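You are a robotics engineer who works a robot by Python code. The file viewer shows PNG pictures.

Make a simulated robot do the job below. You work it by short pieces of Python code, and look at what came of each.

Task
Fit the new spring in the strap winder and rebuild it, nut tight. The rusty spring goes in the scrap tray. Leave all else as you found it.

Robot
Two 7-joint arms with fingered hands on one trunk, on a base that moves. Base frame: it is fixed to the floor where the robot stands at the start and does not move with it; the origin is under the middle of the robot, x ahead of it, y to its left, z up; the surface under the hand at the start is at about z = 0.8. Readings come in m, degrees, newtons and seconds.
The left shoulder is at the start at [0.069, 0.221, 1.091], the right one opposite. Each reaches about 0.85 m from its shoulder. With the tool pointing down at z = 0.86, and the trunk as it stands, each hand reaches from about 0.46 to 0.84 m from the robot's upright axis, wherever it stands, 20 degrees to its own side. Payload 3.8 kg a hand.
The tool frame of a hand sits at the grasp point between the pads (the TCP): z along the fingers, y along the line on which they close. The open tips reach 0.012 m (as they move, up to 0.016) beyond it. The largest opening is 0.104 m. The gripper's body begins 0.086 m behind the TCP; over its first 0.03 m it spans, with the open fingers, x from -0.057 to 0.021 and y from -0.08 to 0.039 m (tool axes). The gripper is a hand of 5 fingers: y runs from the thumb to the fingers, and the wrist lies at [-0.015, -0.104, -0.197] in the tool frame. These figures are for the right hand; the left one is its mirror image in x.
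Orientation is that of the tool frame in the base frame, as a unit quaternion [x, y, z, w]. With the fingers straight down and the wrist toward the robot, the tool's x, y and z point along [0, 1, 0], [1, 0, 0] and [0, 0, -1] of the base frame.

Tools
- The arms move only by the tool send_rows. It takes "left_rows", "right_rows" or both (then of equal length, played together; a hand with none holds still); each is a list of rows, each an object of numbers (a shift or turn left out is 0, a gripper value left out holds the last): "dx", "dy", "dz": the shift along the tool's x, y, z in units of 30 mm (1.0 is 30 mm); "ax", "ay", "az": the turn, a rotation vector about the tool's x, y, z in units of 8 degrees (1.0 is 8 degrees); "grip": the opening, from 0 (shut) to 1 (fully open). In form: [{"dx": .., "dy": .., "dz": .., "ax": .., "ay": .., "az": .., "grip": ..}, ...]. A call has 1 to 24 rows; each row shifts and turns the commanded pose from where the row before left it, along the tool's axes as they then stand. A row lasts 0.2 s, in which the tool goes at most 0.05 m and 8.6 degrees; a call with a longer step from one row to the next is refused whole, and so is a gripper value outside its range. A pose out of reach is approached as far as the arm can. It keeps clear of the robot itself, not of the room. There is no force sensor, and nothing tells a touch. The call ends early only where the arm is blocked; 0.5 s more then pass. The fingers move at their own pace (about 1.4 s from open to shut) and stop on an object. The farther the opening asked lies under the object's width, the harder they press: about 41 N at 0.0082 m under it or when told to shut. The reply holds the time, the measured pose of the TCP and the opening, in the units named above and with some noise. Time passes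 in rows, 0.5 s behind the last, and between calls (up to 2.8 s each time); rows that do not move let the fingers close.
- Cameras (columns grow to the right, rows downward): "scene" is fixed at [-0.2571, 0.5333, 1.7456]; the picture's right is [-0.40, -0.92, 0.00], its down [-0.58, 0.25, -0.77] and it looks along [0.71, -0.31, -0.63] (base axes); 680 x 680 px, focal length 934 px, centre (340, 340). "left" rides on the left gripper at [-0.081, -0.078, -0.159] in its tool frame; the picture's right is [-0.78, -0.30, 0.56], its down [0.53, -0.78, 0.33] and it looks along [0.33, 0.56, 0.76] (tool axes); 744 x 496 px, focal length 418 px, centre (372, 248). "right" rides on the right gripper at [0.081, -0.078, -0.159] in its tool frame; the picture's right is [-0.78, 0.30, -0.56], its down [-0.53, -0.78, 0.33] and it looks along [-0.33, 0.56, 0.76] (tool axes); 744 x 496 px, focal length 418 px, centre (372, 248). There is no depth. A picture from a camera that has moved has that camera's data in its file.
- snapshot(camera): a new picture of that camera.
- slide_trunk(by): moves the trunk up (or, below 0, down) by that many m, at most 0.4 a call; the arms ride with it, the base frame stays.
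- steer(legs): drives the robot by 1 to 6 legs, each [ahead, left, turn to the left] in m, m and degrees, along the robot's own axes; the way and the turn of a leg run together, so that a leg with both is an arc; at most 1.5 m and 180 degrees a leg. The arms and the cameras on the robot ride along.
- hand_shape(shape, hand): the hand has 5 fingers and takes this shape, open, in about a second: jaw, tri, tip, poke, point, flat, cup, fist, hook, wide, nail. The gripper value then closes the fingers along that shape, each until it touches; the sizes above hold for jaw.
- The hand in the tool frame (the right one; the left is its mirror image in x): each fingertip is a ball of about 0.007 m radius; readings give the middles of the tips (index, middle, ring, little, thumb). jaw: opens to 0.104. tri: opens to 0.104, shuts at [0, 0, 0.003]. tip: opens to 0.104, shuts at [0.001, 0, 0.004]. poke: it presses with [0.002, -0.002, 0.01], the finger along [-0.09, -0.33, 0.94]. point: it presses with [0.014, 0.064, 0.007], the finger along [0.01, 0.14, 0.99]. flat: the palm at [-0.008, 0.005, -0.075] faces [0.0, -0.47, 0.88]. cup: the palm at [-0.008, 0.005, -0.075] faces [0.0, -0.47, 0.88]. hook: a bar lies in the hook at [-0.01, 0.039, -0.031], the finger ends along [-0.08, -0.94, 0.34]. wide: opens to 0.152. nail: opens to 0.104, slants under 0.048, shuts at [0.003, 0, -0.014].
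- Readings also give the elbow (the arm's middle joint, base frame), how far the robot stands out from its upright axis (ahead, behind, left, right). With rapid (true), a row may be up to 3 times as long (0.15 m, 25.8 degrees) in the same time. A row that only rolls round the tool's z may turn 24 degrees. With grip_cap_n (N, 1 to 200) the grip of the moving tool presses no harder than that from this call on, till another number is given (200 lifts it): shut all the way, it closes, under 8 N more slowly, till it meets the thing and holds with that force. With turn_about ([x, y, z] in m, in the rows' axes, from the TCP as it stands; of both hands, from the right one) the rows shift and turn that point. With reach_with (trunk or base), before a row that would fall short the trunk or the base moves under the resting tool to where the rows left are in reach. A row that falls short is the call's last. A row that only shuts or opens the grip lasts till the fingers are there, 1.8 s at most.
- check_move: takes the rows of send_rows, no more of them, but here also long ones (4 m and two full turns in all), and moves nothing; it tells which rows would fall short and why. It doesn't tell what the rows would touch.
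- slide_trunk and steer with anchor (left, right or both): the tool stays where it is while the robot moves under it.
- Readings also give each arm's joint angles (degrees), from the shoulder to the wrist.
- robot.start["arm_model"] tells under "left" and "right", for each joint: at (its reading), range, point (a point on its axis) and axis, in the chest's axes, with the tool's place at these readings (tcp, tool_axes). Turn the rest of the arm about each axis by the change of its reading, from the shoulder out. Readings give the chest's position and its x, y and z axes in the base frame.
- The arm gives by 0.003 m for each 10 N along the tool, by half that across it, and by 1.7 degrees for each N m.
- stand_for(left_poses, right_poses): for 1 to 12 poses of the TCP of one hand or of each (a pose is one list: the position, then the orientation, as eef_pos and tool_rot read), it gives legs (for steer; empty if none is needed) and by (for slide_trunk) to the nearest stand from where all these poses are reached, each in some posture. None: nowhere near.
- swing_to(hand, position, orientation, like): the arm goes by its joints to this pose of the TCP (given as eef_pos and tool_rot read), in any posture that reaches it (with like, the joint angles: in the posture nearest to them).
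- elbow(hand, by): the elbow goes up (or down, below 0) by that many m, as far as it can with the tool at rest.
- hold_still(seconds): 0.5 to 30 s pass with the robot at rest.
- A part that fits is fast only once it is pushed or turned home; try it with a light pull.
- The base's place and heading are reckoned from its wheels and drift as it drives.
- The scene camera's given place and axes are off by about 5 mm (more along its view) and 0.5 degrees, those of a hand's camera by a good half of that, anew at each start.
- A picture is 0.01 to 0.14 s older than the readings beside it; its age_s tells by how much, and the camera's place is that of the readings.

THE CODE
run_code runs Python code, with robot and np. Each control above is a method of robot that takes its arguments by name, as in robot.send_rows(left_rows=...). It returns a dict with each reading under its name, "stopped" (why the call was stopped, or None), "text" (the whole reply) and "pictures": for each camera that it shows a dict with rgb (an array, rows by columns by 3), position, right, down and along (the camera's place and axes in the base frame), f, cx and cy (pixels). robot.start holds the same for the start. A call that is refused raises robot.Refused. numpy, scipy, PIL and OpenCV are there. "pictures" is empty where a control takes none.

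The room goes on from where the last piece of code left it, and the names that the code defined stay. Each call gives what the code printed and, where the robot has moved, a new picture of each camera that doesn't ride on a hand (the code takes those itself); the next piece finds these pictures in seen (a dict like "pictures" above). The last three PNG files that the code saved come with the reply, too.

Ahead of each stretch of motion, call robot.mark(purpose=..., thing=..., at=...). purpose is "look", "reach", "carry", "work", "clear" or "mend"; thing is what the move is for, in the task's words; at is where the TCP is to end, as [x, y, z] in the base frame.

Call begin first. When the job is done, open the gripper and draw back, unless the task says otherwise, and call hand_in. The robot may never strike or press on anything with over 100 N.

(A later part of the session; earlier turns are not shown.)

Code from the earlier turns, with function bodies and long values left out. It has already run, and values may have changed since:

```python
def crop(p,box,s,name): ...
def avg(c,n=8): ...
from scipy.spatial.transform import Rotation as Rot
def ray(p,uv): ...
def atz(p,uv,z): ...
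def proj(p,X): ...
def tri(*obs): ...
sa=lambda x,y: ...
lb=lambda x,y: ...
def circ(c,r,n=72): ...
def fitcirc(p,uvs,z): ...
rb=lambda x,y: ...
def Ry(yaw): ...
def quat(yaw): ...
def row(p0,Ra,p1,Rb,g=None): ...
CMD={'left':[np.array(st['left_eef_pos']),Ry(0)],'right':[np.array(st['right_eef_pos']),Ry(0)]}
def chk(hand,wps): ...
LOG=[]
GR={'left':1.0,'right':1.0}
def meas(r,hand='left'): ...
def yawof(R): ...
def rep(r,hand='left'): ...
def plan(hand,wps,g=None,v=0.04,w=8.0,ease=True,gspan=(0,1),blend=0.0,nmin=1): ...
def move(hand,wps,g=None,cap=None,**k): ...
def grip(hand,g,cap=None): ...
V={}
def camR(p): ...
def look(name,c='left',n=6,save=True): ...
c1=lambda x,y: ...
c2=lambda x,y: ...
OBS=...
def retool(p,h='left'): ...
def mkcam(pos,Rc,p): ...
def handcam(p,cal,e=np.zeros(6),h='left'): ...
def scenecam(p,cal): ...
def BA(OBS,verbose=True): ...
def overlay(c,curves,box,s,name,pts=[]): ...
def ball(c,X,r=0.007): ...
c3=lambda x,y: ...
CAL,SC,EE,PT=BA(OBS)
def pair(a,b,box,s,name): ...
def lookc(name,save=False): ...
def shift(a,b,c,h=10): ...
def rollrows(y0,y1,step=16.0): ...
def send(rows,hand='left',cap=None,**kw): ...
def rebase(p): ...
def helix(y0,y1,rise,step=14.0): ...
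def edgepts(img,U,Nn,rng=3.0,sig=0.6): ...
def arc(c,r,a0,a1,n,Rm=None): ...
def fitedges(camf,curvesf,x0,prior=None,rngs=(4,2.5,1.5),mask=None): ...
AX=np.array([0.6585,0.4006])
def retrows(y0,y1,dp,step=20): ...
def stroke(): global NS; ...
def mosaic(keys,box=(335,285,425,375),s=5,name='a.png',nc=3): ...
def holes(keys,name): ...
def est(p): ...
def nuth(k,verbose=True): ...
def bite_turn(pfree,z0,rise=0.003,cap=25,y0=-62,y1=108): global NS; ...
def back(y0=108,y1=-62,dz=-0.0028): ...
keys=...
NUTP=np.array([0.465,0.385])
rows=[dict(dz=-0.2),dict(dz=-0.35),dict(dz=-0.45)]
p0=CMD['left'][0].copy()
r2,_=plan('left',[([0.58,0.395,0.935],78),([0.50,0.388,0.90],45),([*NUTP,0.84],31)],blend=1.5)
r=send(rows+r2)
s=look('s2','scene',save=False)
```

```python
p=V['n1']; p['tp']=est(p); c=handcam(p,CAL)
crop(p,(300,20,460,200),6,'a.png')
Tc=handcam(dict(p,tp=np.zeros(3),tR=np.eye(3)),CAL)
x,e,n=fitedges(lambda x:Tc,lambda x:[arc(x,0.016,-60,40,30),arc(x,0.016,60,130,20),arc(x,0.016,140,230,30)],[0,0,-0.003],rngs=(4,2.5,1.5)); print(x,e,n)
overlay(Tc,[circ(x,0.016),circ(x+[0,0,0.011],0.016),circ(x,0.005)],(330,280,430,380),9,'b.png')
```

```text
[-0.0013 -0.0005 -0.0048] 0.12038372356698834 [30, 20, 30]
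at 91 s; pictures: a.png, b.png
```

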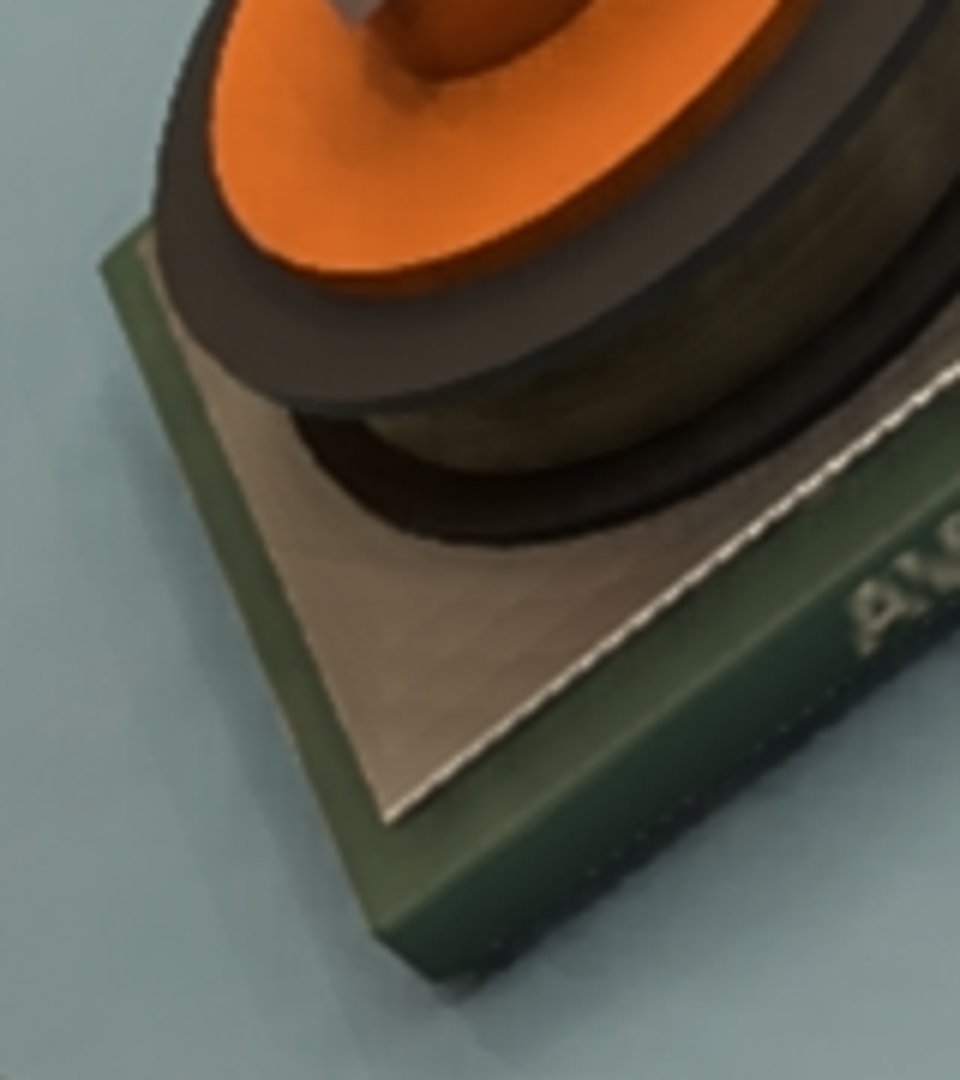

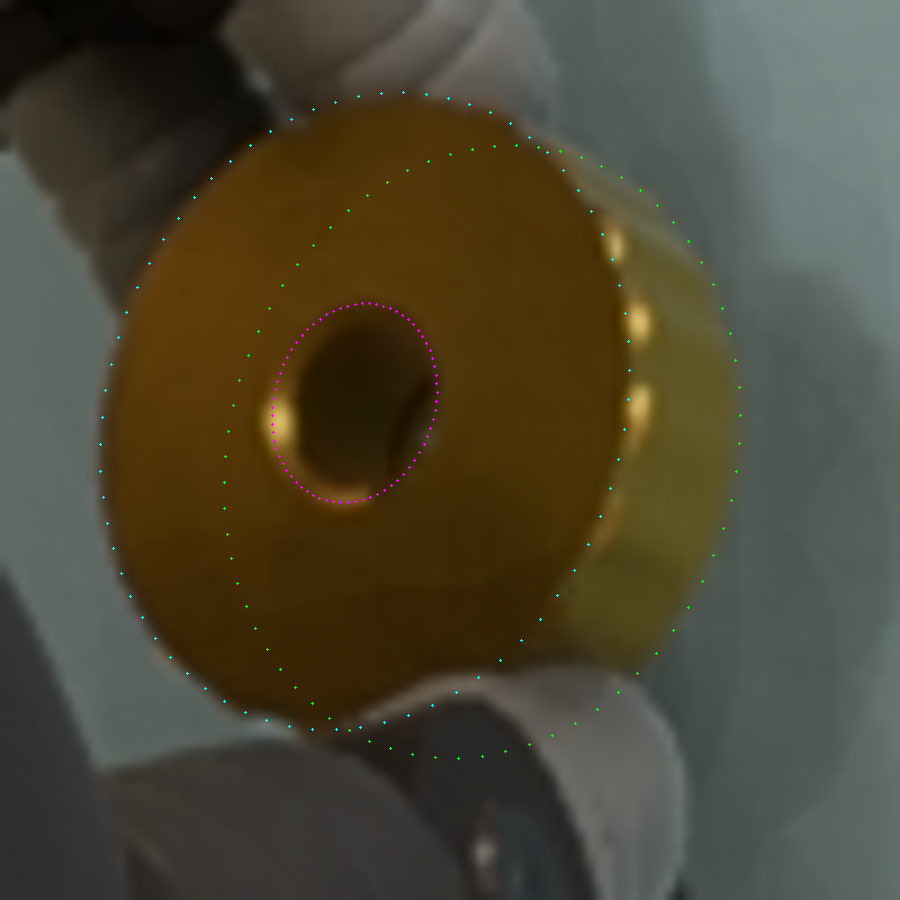

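```python
def add(view,x0,y0,s,d):
    for n,q in d.items(): OBS.setdefault(n,{})[view]=(x0+q[0]/s,y0+q[1]/s)
add('v5',240,120,3,dict(bFR=(826,35),plFR=(788,95),plNR=(966,1049),bNR=(1047,1107),plNL=(348,1039),bNL=(322,1080),pin=(431,208)))
add('v6',260,200,3.5,dict(bNL=(748,8),plNL=(721,57),bNR=(228,410)))
add('v7',280,140,3.5,dict(bFR=(547,25),plFR=(530,86)))
add('v9',260,170,3.5,dict(bNL=(653,126),plNL=(635,175)))
add('v10',280,140,3.5,dict(bFR=(562,20),plFR=(547,82)))
add('e7',260,200,4,dict(bNL=(806,58),plNL=(784,113),bNR=(277,564),plNR=(313,562)))
add('n1',300,20,6,dict(bNL=(99,267),plNR=(386,820),bNR=(377,933),bNRb=(440,985)))
OBS['bNRb'].update({'v0':lb(467,1160),'s0':sa(485,962)})
V['e7']['tp']=est(V['e7'])
CAL,SC,EE,PT=BA(OBS)
crop(V['s2'],(190,500,250,560),12,'a.png')
```

```text
cal [-0.0031 -0.001  -0.0002 -0.0024 -0.0023 -0.0022] [0.0006 0.0006 0.0009 0.0022 0.0021 0.0025] 
scene [ 0.0015  0.0012 -0.001   0.0092  0.0022  0.0006]
nut [0.6576 0.4004 0.8862] [0.0007 0.0003 0.0014] [-0.2 -0.  -0.   0.2  0.2  0.3  0.  -0.2]
pin [0.6998 0.3299 0.8707] [0.0007 0.0004 0.0012] [ 0.1 -0.2 -0.2 -0.1 -0.  -0.  -0.3 -0.2  0.3  0.4]
barFR [0.6977 0.3078 0.8678] [0.0007 0.0005 0.0012] [-0.2 -0.   0.4  0.3 -0.5 -0.   0.8 -1.   0.4  0.3]
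barFL [0.7247 0.3221 0.8646] [0.0023 0.0006 0.0026] [-0.3 -0.7  0.4  0.4]
barNR [0.6373 0.4084 0.8673] [0.0005 0.0003 0.0012] [ 0.2  0.1 -0.3 -0.2  0.2  0.  -0.5  0.1  0.  -0.1]
barNL [0.6595 0.4222 0.8703] [0.0013 0.0004 0.0023] [-0.1  0.1  0.   0.   0.1 -0.1]
plFR [0.6687 0.2712 0.8183] [0.0006 0.0005 0.0013] [-0.   0.1  0.  -0.   0.1  0.1  0.1  0.1  0.  -0.2 -0.1  0.  -0.2 -0. ]
plNR [0.5767 0.4233 0.82  ] [0.0004 0.0003 0.001 ] [ 0.1 -0.2  0.2  0.3 -0.7  0.3  0.2 -0.1  0.5 -0.1 -0.1 -0.3  0.1 -0.1]
plNL [0.6758 0.4825 0.8198] [0.0004 0.0004 0.001 ] [ 0.5  0.1  0.1 -0.1  0.   0.3 -0.4 -0.4 -0.1 -0.   0.1 -0.1  0.   0.3]
bFR [0.6671 0.2558 0.8162] [0.0006 0.0005 0.0013] [ 0.1  0.1  0.1  0.   0.5  0.1 -0.3 -0.3 -0.1  0.3 -0.3 -0.2 -0.   0.1]
bNR [0.5653 0.4255 0.816 ] [0.0004 0.0003 0.001 ] [-0.4  0.2  0.1 -0.5 -0.  -0.2 -0.5 -0.5  0.1  0.2  0.2  0.8  0.1 -0.4
 -0.3  0.4]
bNL [0.6796 0.4937 0.816 ] [0.0004 0.0005 0.0011] [-0.   0.3  0.1  0.2 -0.1 -0.4 -0.2 -0.5  0.  -0.2 -0.   0.2  0.3  0.1]
wallR [0.6692 0.2699 0.8554] [0.0006 0.0005 0.0012] [-0.1 -0.3 -0.3 -0.1  0.4 -0.3  0.   0.3]
card [0.7382 0.1556 0.802 ] [0.0013 0.001  0.0019] [ 0.8  0.6 -0.7 -0.  -0.3 -0.5 -0.4  0.4]
bNRb [0.5659 0.4257 0.8037] [0.0007 0.0007 0.0013] [-0.1 -0.5  0.3  0.3  0.1  0.4]
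{'e7': [-0.0001, 0.0004, -0.0001, 0.0001, 0.0002, -0.0007], 'n1': [0.0003, 0.0001, 0.0001, -0.0001, 0.0002, -0.0003], 'v0': [-0.0006, -0.0001, 0.0001, 0.0004, 0.0009, -0.0006], 'v1': [0.0004, 0.0, -0.0002, -0.0002, -0.0003, 0.0012], 'v10': [0.0004, 0.0002, 0.0001, 0.0001, -0.0002, 0.0004], 'v2': [-0.0004, 0.0002, 0.0001, -0.0009, -0.0, -0.0007], 'v3': [-0.0004, -0.0001, -0.0002, 0.0004, 0.0002, 0.0004], 'v5': [-0.0008, -0.0007, -0.0007, 0.0003, 0.0, -0.0007], 'v6': [-0.0002, -0.0003, 0.0001, 0.0001, -0.0003, 0.001], 'v7': [0.0007, -0.0003, 0.0006, -0.0006, -0.0003, 0.0005], 'v9': [0.0005, 0.0005, 0.0001, 0.0003, -0.0002, -0.0002]}
at 91 s; pictures: a.png
```

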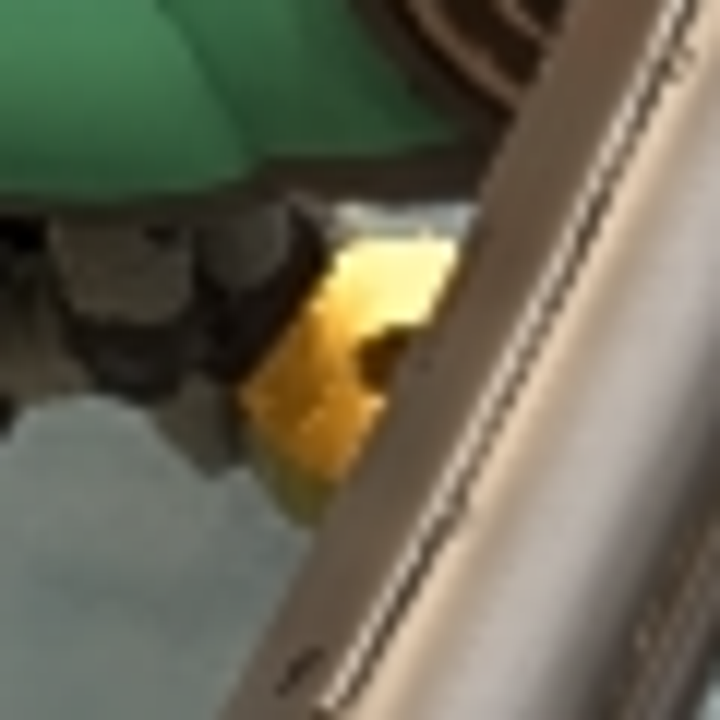

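```python
rebase(est(V['n1'])); NUTP=CMD['left'][0][:2].copy()
r=send([dict(dz=0.3),dict(dz=0.35),dict(dz=0.15),dict(dz=0.07),dict(dz=0.03),dict(dz=0.)]); print(r['left_fingertips'])
p=lookc('n2'); print(shift(V['n1'],p,[(361,327),(401,320)],7))
mosaic(['n1','n2'],box=(320,260,450,400),s=5,nc=2)
```

```text
t 92.1 stop None pos [0.4656 0.3852 0.8118] yaw 31.1 err mm [ 0.7  2.5 -2.6] rot err [0.11 0.2  0.08] w 0.0205
[[-0.0077, 0.0181, 0.004], [0.0081, 0.0165, 0.0042], [0.026, -0.0045, -0.0662], [0.0365, -0.0055, -0.07], [0.0, -0.0198, 0.0028]]
n2 cam-derived tool [0.4648 0.3841 0.8132] yaw 30.90
[[0.029999999329447746, -0.07999999821186066], [0.0, 0.0]]
at 92 s; pictures: scene, a.png
```

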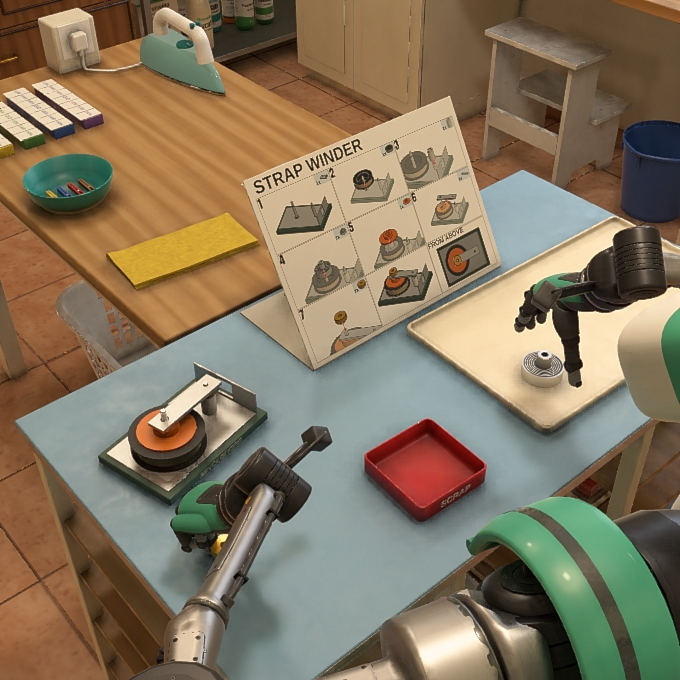

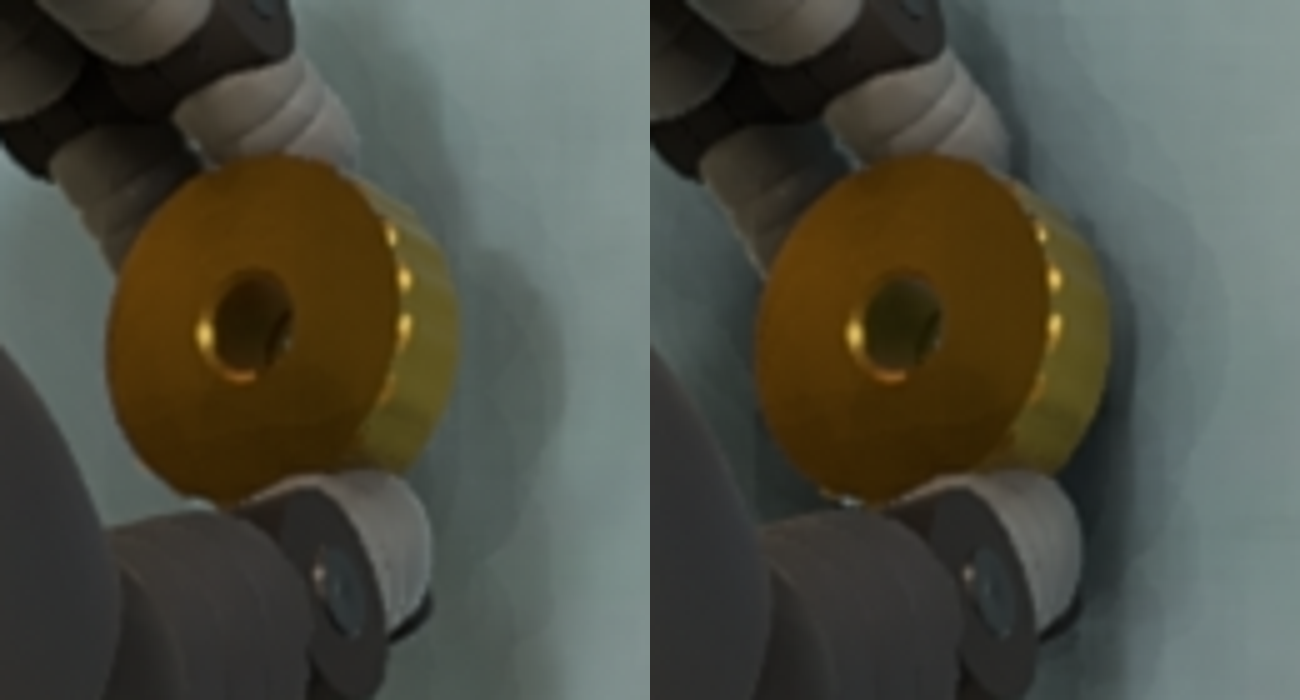

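```python
rebase([0.465,0.385,0.8128]); NUTP=np.array([0.465,0.385])
r=send([dict(dz=0.067),dict(dz=0.),dict(dz=0.)]); print(r['left_fingertips'])
p=lookc('n3'); print(shift(V['n1'],p,[(361,327),(401,320),(383,283),(395,365)],7))
mosaic(['n2','n3'],box=(320,260,450,400),s=5,nc=2)
```

```text
t 93.5 stop None pos [0.4651 0.3848 0.8115] yaw 31.1 err mm [ 0.1 -0.2  0.7] rot err [0.11 0.2  0.08] w 0.0204
[[-0.0077, 0.0181, 0.004], [0.0081, 0.0165, 0.0042], [0.026, -0.0045, -0.0662], [0.0365, -0.0055, -0.07], [0.0, -0.0198, 0.0028]]
n3 cam-derived tool [0.4644 0.3842 0.8127] yaw 30.88
[[-0.14000000059604645, -0.029999999329447746], [-0.47999998927116394, -0.20999999344348907], [-0.6100000143051147, 0.3199999928474426], [0.009999999776482582, 0.2800000011920929]]
at 94 s; pictures: scene, a.png
```

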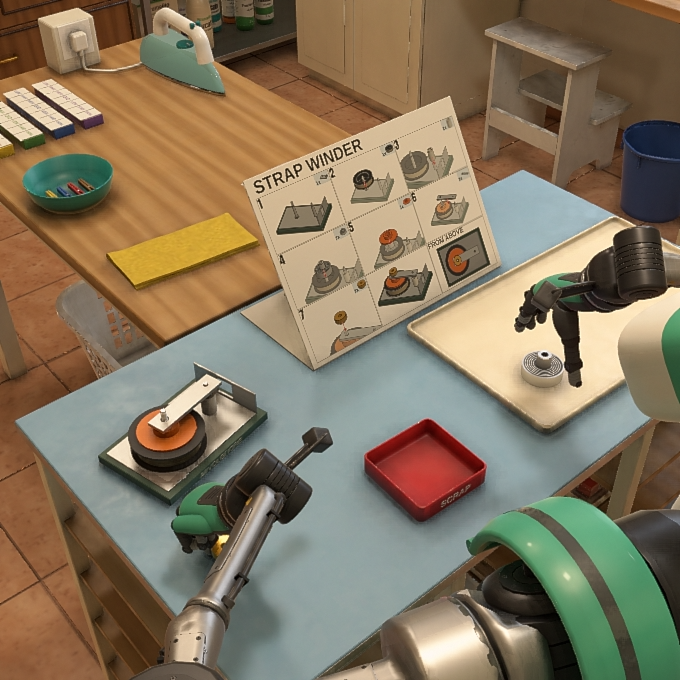

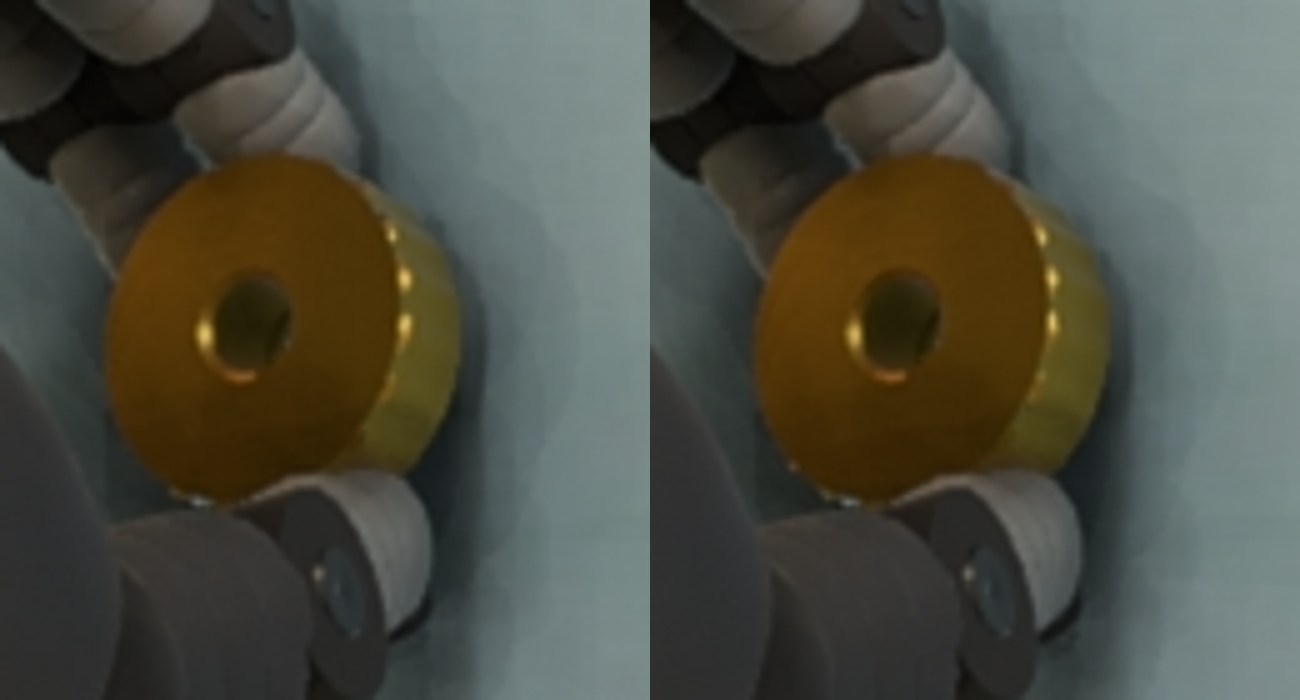

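```python
robot.mark(purpose='clear',thing='nut',at=[*NUTP,0.86])
r=send([dict(dz=-0.035,grip=0.45),dict(grip=0.45)]); print(r['left_fingertips'])
p=lookc('n4'); print(shift(V['n3'],p,[(361,327),(401,320)],7))
def toolcam(p): return handcam(dict(p,tp=np.zeros(3),tR=np.eye(3)),CAL)
def fitnut(k,x0):
    Tc=toolcam(V[k]); x,e,n=fitedges(lambda x:Tc,lambda x:[arc(x,0.016,-60,40,30),arc(x,0.016,60,130,20),arc(x,0.016,140,230,30)],x0,rngs=(4,2.5,1.5)); print(k,x,e,n); return x
x=fitnut('n3',[-0.0013,-0.0005,-0.0048]); x=fitnut('n4',[0,0,-0.002])
mosaic(['n3','n4'],box=(320,260,450,400),s=5,nc=2)
```

```text
t 94.4 stop None pos [0.4645 0.383  0.8131] yaw 31.1 err mm [-0.5 -2.   1.3] rot err [0.11 0.2  0.08] w 0.029
[[-0.0084, 0.0225, 0.0046], [0.008, 0.0214, 0.0046], [0.026, -0.0045, -0.0662], [0.0365, -0.0055, -0.07], [-0.0002, -0.0236, 0.003]]
n4 cam-derived tool [0.465  0.3837 0.8131] yaw 30.92
[[1.409999966621399, 1.9500000476837158], [1.2100000381469727, 2.5799999237060547]]
n3 [-0.0015  0.0001 -0.0046] 0.12165660318894685 [30, 20, 30]
n4 [-0.0014 -0.0002 -0.0036] 0.17601692143576558 [28, 20, 30]
at 95 s; pictures: scene, a.png
```

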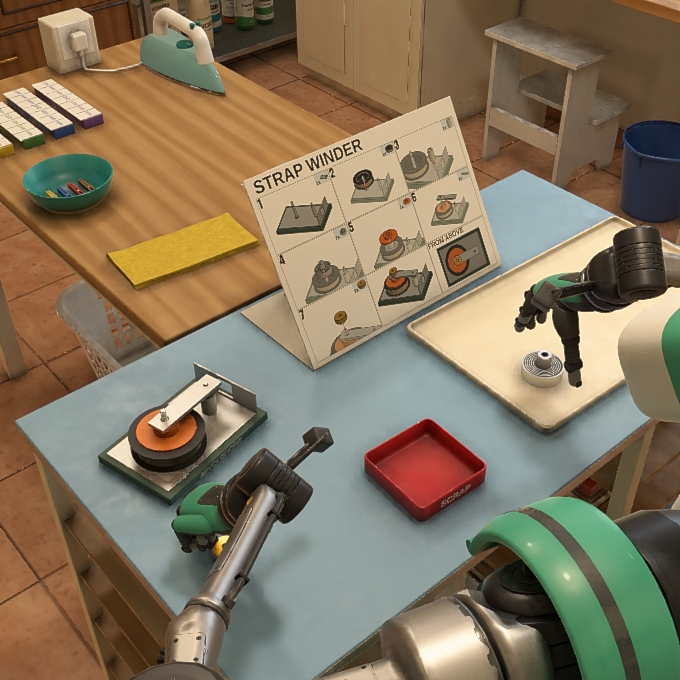

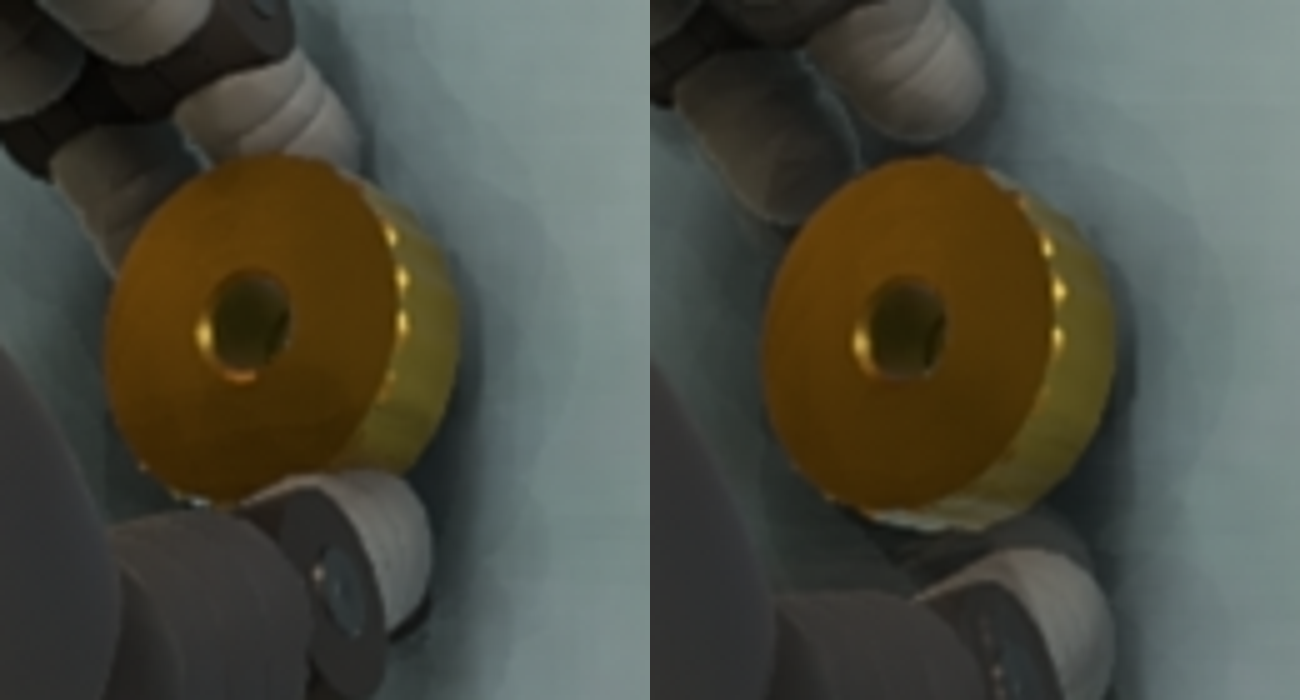

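```python
NUTREST=(est(V['n4']),V['n4']['tR'],x.copy())
AX=np.array([0.6578,0.4003]); U=np.array([np.cos(np.radians(-59.1)),np.sin(np.radians(-59.1))]); Vv=np.array([-U[1],U[0]])
BG=AX+0.0415*U; print(BG)
robot.mark(purpose='reach',thing='bar',at=[*BG,0.869])
def go(wps,g=None,hand='left',cap=None,pre=[],post=[dict(dz=0.)],**k):
    p0,R0_=CMD[hand]; p,R=p0.copy(),R0_.copy(); g0=GR[hand]
    for q in pre:
        p=p+R@np.array([q.get('dx',0),q.get('dy',0),q.get('dz',0)])*0.03
        if 'grip' in q: GR[hand]=q['grip']
    CMD[hand]=[p,R]; rows,_=plan(hand,wps,g,**k); CMD[hand]=[p0,R0_]; GR[hand]=g0
    return send(list(pre)+rows+list(post),hand,cap)
r=go([([*NUTP,0.86],31),([0.56,0.38,0.915],31),([*(BG-[0.03,0]),0.915],31),([*BG,0.893],31)],g=0.46,blend=0.7,v=0.035)
print(r['left_fingertips'])
p=lookc('b1'); p['tp']=est(p)
overlay(handcam(p,CAL),[circ([*AX,0.8495],0.04)],(230,180,620,496),3.5,'a.png',pts=list(PT.values()))
s=look('s3','scene',save=False); crop(s,(190,510,260,580),10,'b.png')
```

```text
[0.6791 0.3647]
t 97.1 stop None pos [0.6759 0.3649 0.8937] yaw 31.1 err mm [-3.2  0.2  0.7] rot err [0.17 0.3  0.08] w 0.0467
[[-0.0087, 0.0297, 0.0029], [0.0074, 0.0313, 0.0041], [0.0244, -0.0065, -0.0547], [0.0359, -0.0084, -0.0619], [-0.0001, -0.0315, 0.0035]]
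b1 cam-derived tool [0.6752 0.3638 0.8942] yaw 30.90
at 97 s; pictures: scene, a.png, b.png
```

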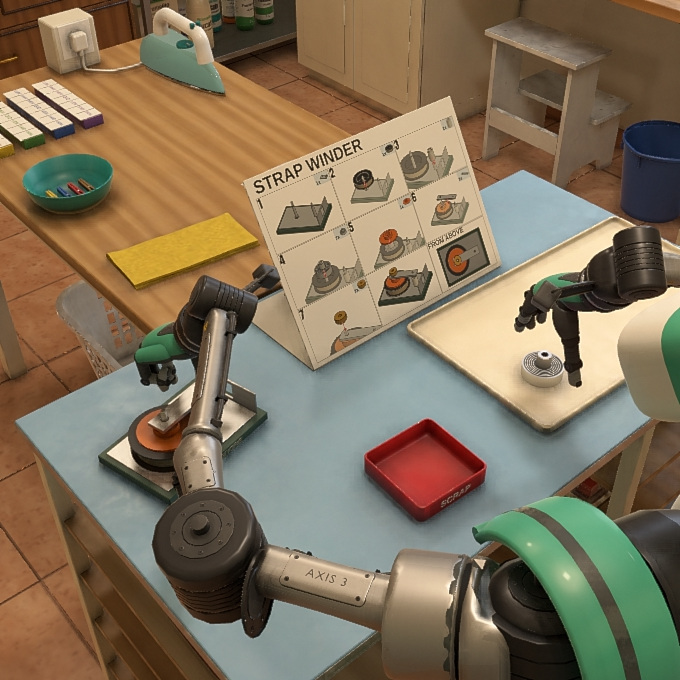

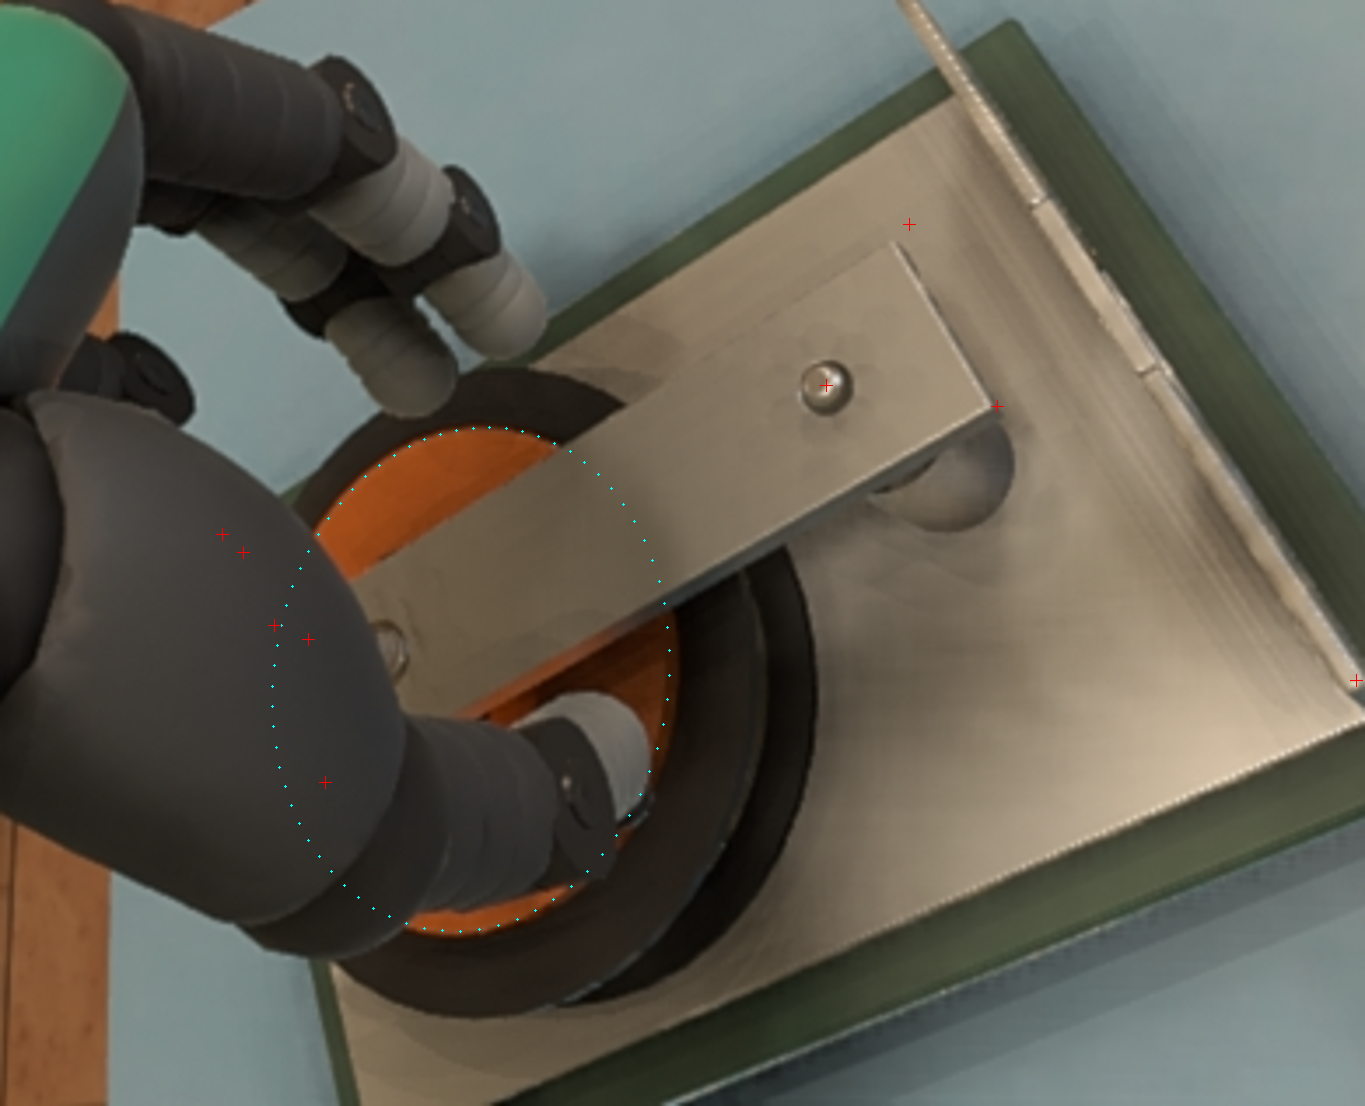

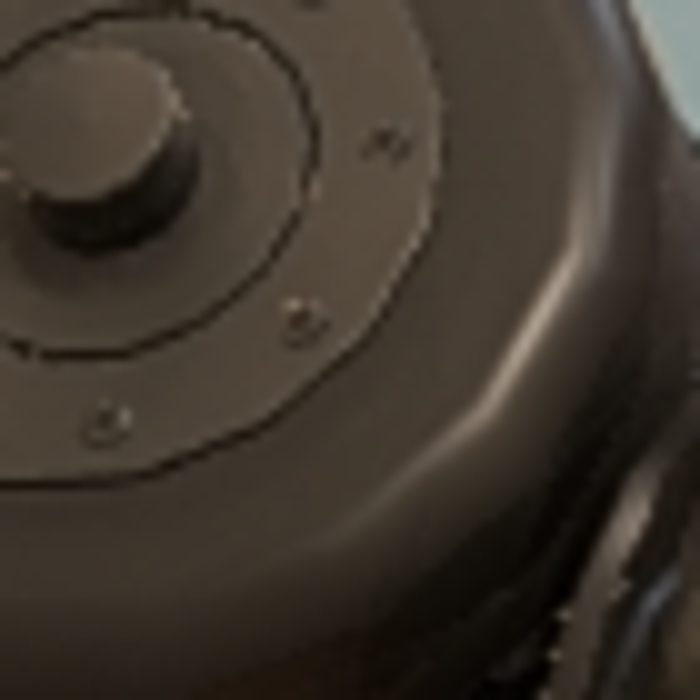

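```python
def W(u,v,z): return np.r_[AX+u*U+v*Vv,z]
def line(a,b,n=40): return np.linspace(a,b,n)
add('b1',230,180,3.5,dict(pin=(826,385),barFR=(991,406),barFL=(893,241),plFR=(1365,722)))
OBS['plFR'].pop('b1')
CAL,SC,EE,PT=BA(OBS,False)
for n in ['pin','barFR','barFL','barNR','barNL','nut']: d=PT[n][:2]-AX; print(n,round(d@U,4),round(d@Vv,4),round(PT[n][2],4))
print(CAL,EE['b1'])
c=handcam(V['b1'],CAL,EE['b1'])
overlay(c,[line(W(0,-0.0135,z),W(0.1,-0.0135,z),25) for z in (0.8677,0.8617)],(370,280,530,390),8,'a.png')
c=handcam(V['v2'],CAL,EE['v2'])
overlay(c,[line(W(-0.017,-0.0135,z),W(0.1,-0.0135,z),25) for z in (0.8677,0.8617)],(380,300,480,410),10,'b.png')
c=handcam(V['v0'],CAL,EE['v0'])
overlay(c,[line(W(-0.017,-0.0135,z),W(0.1,-0.0135,z),25) for z in (0.8677,0.8617)],(320,160,420,290),8,'c.png')
```

```text
pin 0.0821 -0.0 0.8705
barFR 0.0997 -0.0132 0.8681
barFL 0.0994 0.0138 0.869
barNR -0.0176 -0.0134 0.8674
barNL -0.018 0.0127 0.8704
nut -0.0003 -0.0002 0.8863
[-0.0032 -0.0011 -0.0002 -0.0027 -0.0022 -0.0028] [ 0.     -0.0003 -0.     -0.      0.     -0.0002]
at 97 s; pictures: a.png, b.png, c.png
```

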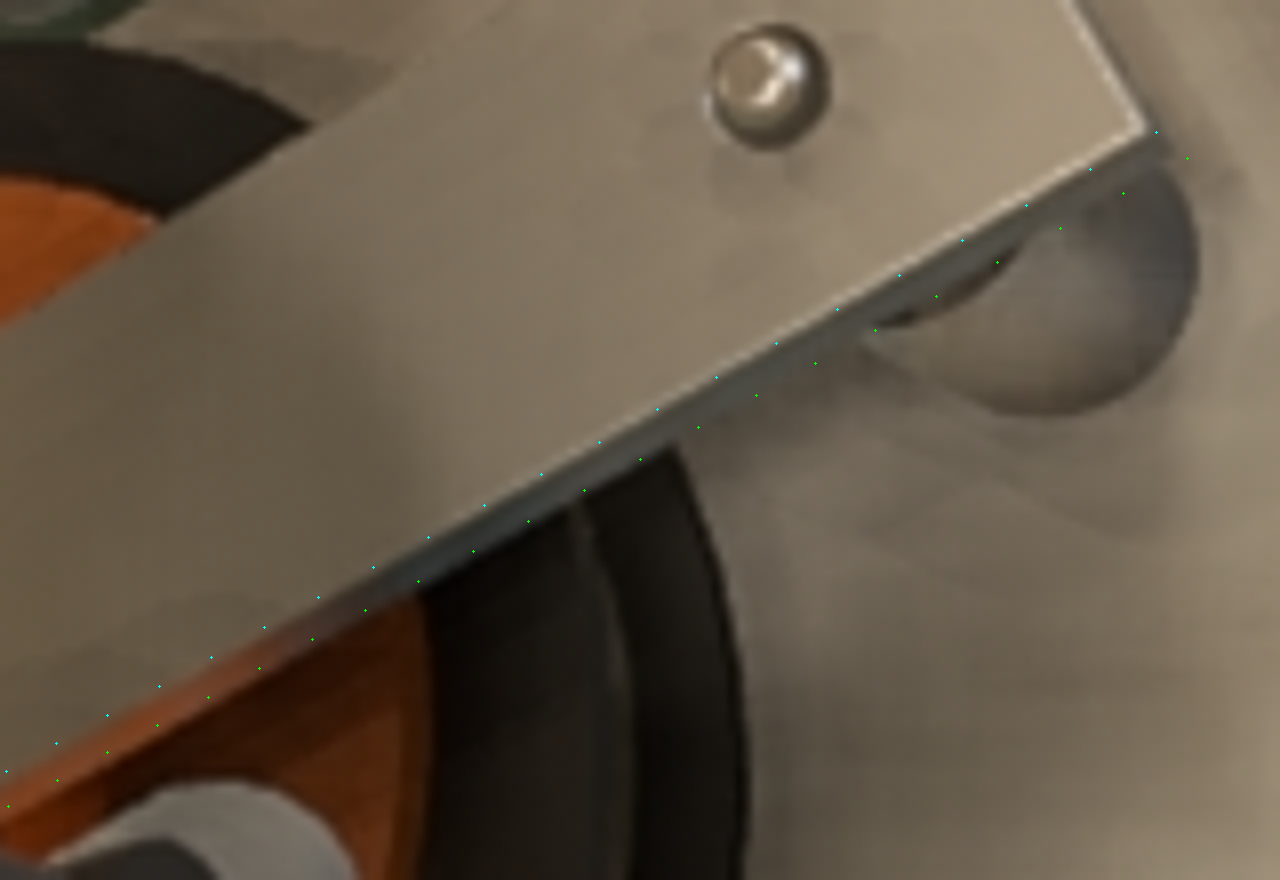

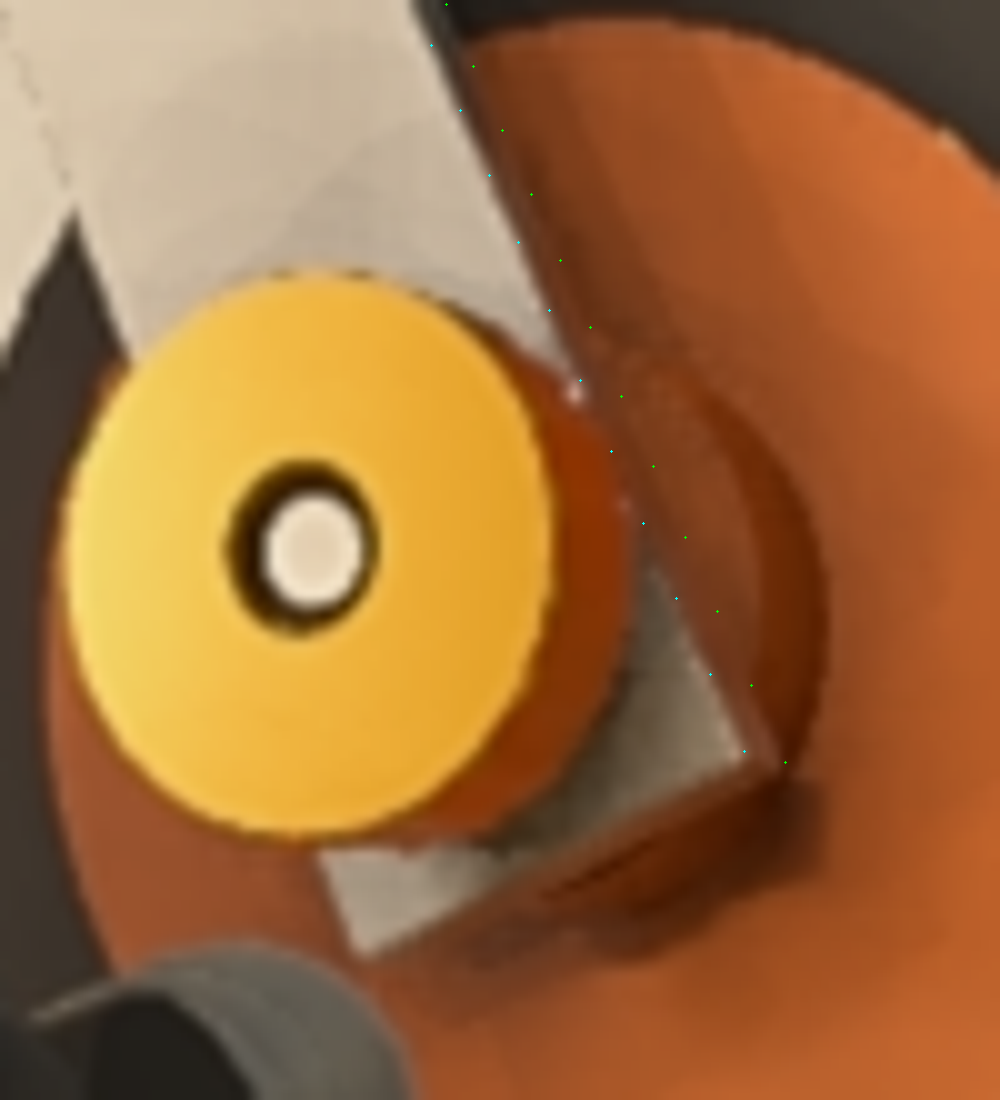

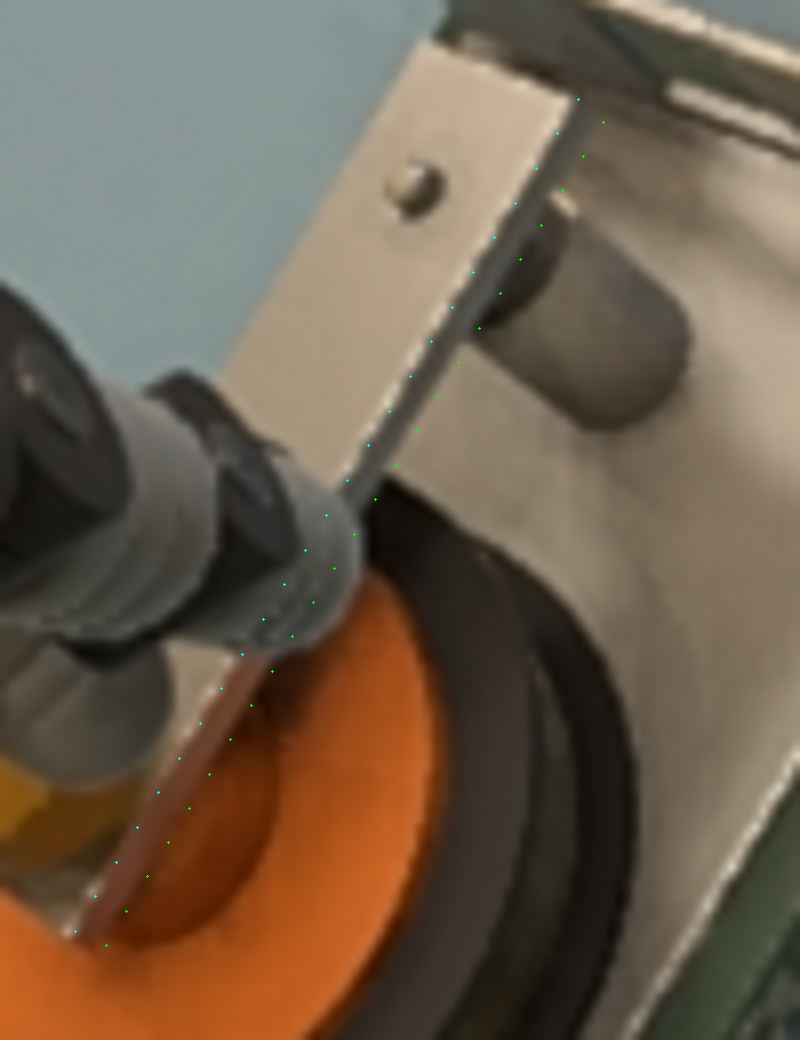

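```python
p=lookc('b1b'); print(shift(V['b1'],p,[(466,290),(513,296),(520,186)],7))
def tiltR(yaw,ang):  # tool +x end raised by ang
    return Ry(yaw)@Rot.from_rotvec([0,np.radians(ang),0]).as_matrix()
print(tiltR(-59,11))
PB=W(0.06,-0.103,0.817)
print(chk('left',[([*BG,0.91],31),(PB+[0,0,0.04],tiltR(-59,11)),(PB,tiltR(-59,11))])['text'][:400])
```

```text
b1b cam-derived tool [0.6752 0.3638 0.8942] yaw 30.90
[[-0.0, -0.009999999776482582], [-0.019999999552965164, -0.05999999865889549], [-0.0, -0.18000000715255737]]
[[ 0.8414  0.515   0.1636]
 [ 0.5056 -0.8572  0.0983]
 [ 0.1908  0.     -0.9816]]
every row is in reach
left fingertips at the last pose, as now bent (base frame): [[0.609, 0.266, 0.812], [0.624, 0.274, 0.815], [0.609, 0.309, 0.876], [0.616, 0.315, 0.885], [0.584, 0.324, 0.814]]
at 97 s; pictures: scene
```

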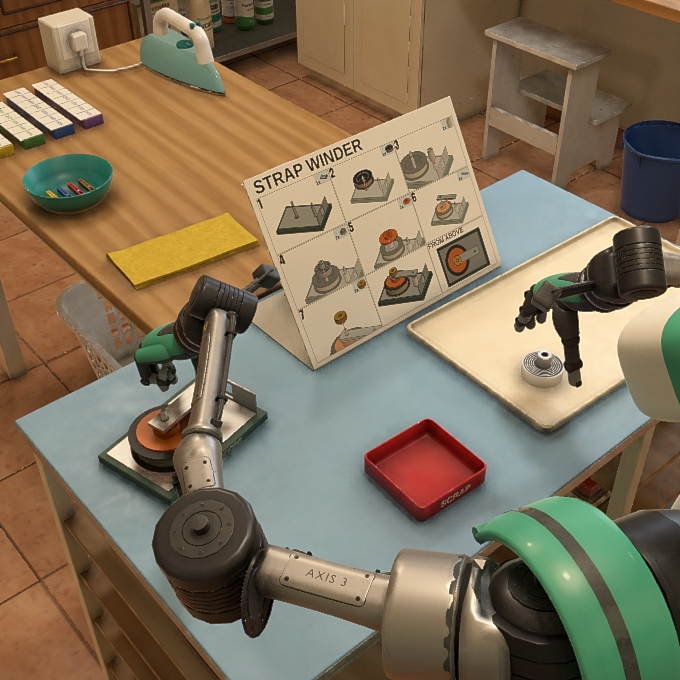

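```python
BG=AX+0.041*U
rebase(CMD['left'][0]+[-0.0015,0,0.0004])
r=go([([*BG,0.869],31)],g=0.40,v=0.012); print(r['left_fingertips'])
p=lookc('b2'); p['tp']=est(p)
overlay(handcam(p,CAL),[circ([*AX,0.8495],0.04)],(230,150,620,470),3.5,'a.png',pts=list(PT.values()))
```

```text
t 98.5 stop None pos [0.6796 0.3659 0.8678] yaw 31.1 err mm [ 0.7  0.8 -1.2] rot err [0.11 0.2  0.08] w 0.0425
[[-0.0094, 0.0276, 0.004], [0.0095, 0.0278, 0.0034], [0.0244, -0.0065, -0.0547], [0.0359, -0.0084, -0.0619], [0.0, -0.0284, 0.0025]]
b2 cam-derived tool [0.68   0.3665 0.8688] yaw 30.86
at 99 s; pictures: scene, a.png
```

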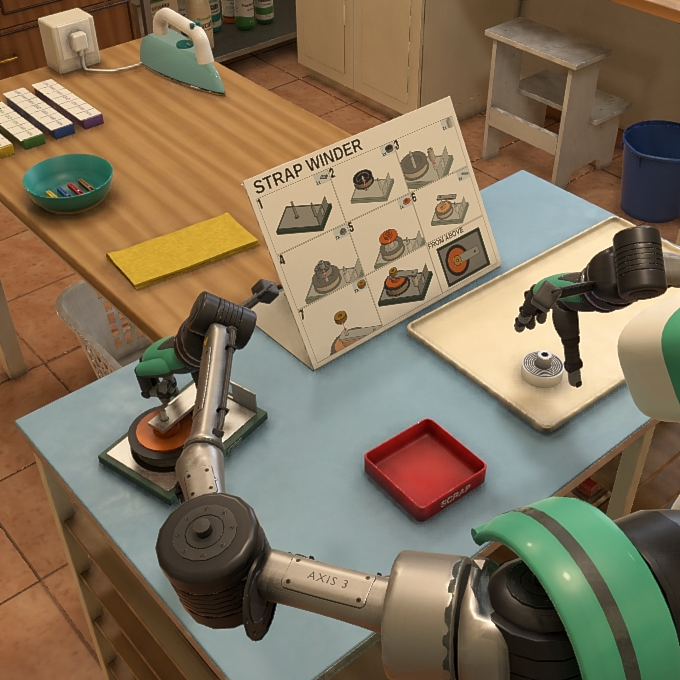

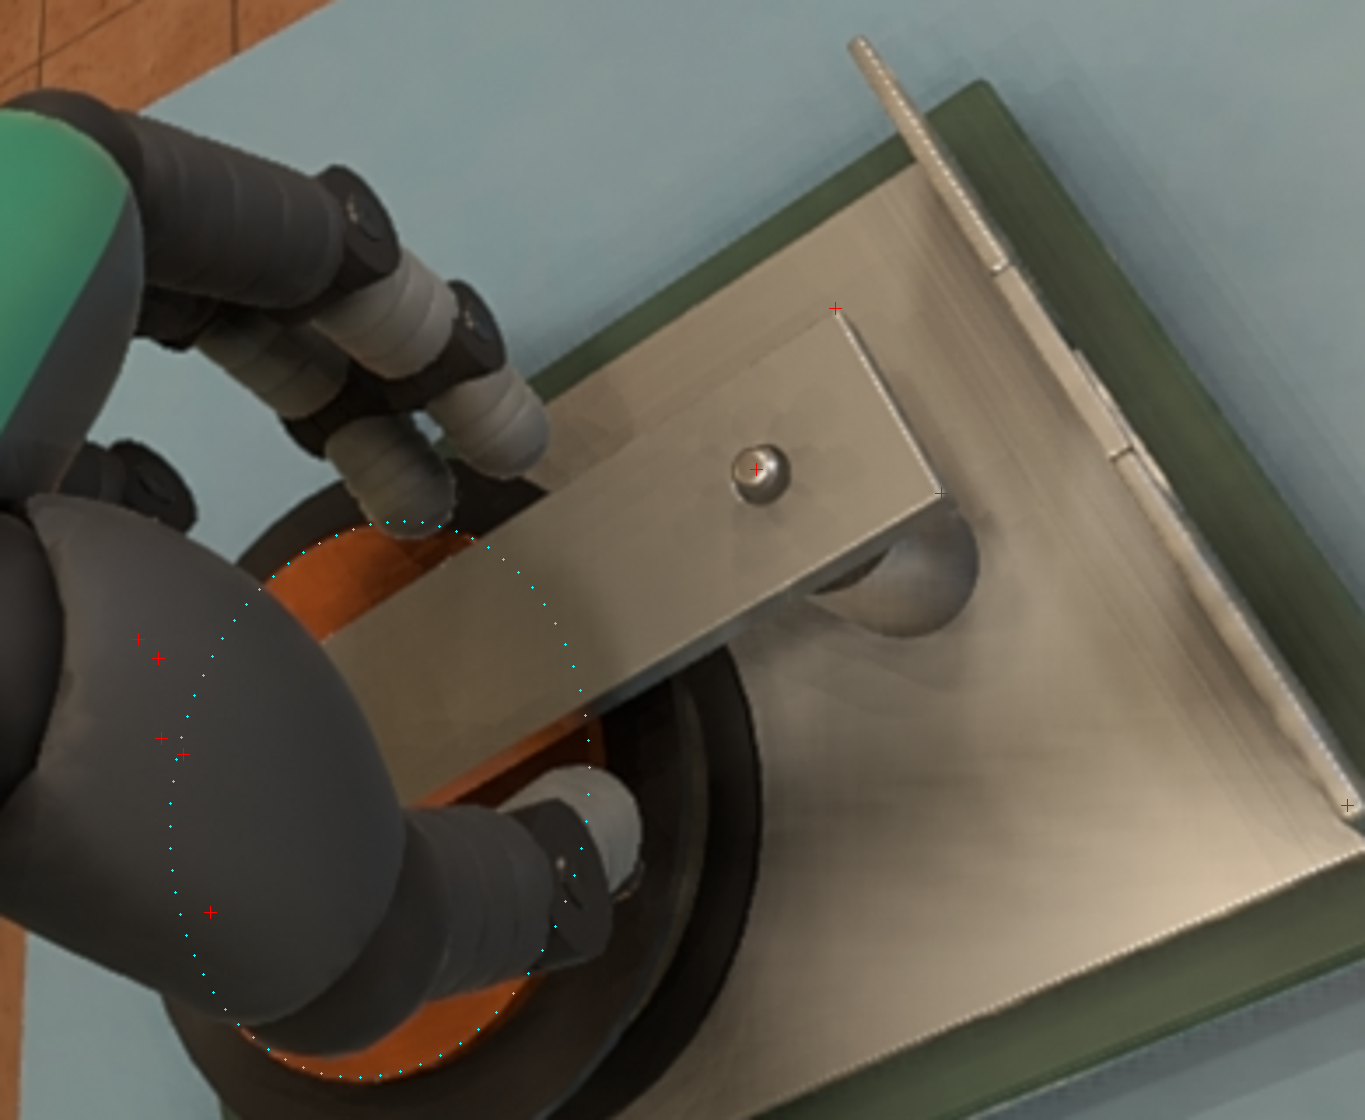

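```python
rebase([0.6800,0.3656,0.8685])
rows,_=plan('left',[([*BG,0.869],31)],g=0.3)
r=send(rows+[dict(grip=0.),dict(dz=0.)],cap=15); print(r['left_fingertips'])
p=lookc('b3'); p['tp']=est(p)
overlay(handcam(p,CAL),[circ([*AX,0.8495],0.04)],(230,150,620,470),3.5,'a.png',pts=list(PT.values()))
```

```text
t 100.6 stop None pos [0.679  0.3658 0.8683] yaw 31.1 err mm [ 0.1  0.7 -0.7] rot err [0.11 0.2  0.08] w 0.0211
[[-0.0084, 0.0183, 0.0042], [0.0078, 0.0177, 0.005], [0.0256, -0.0069, -0.0624], [0.0368, -0.0071, -0.0683], [-0.0004, -0.0199, 0.0031]]
b3 cam-derived tool [0.6796 0.3643 0.8693] yaw 30.84
at 101 s; pictures: scene, a.png
```

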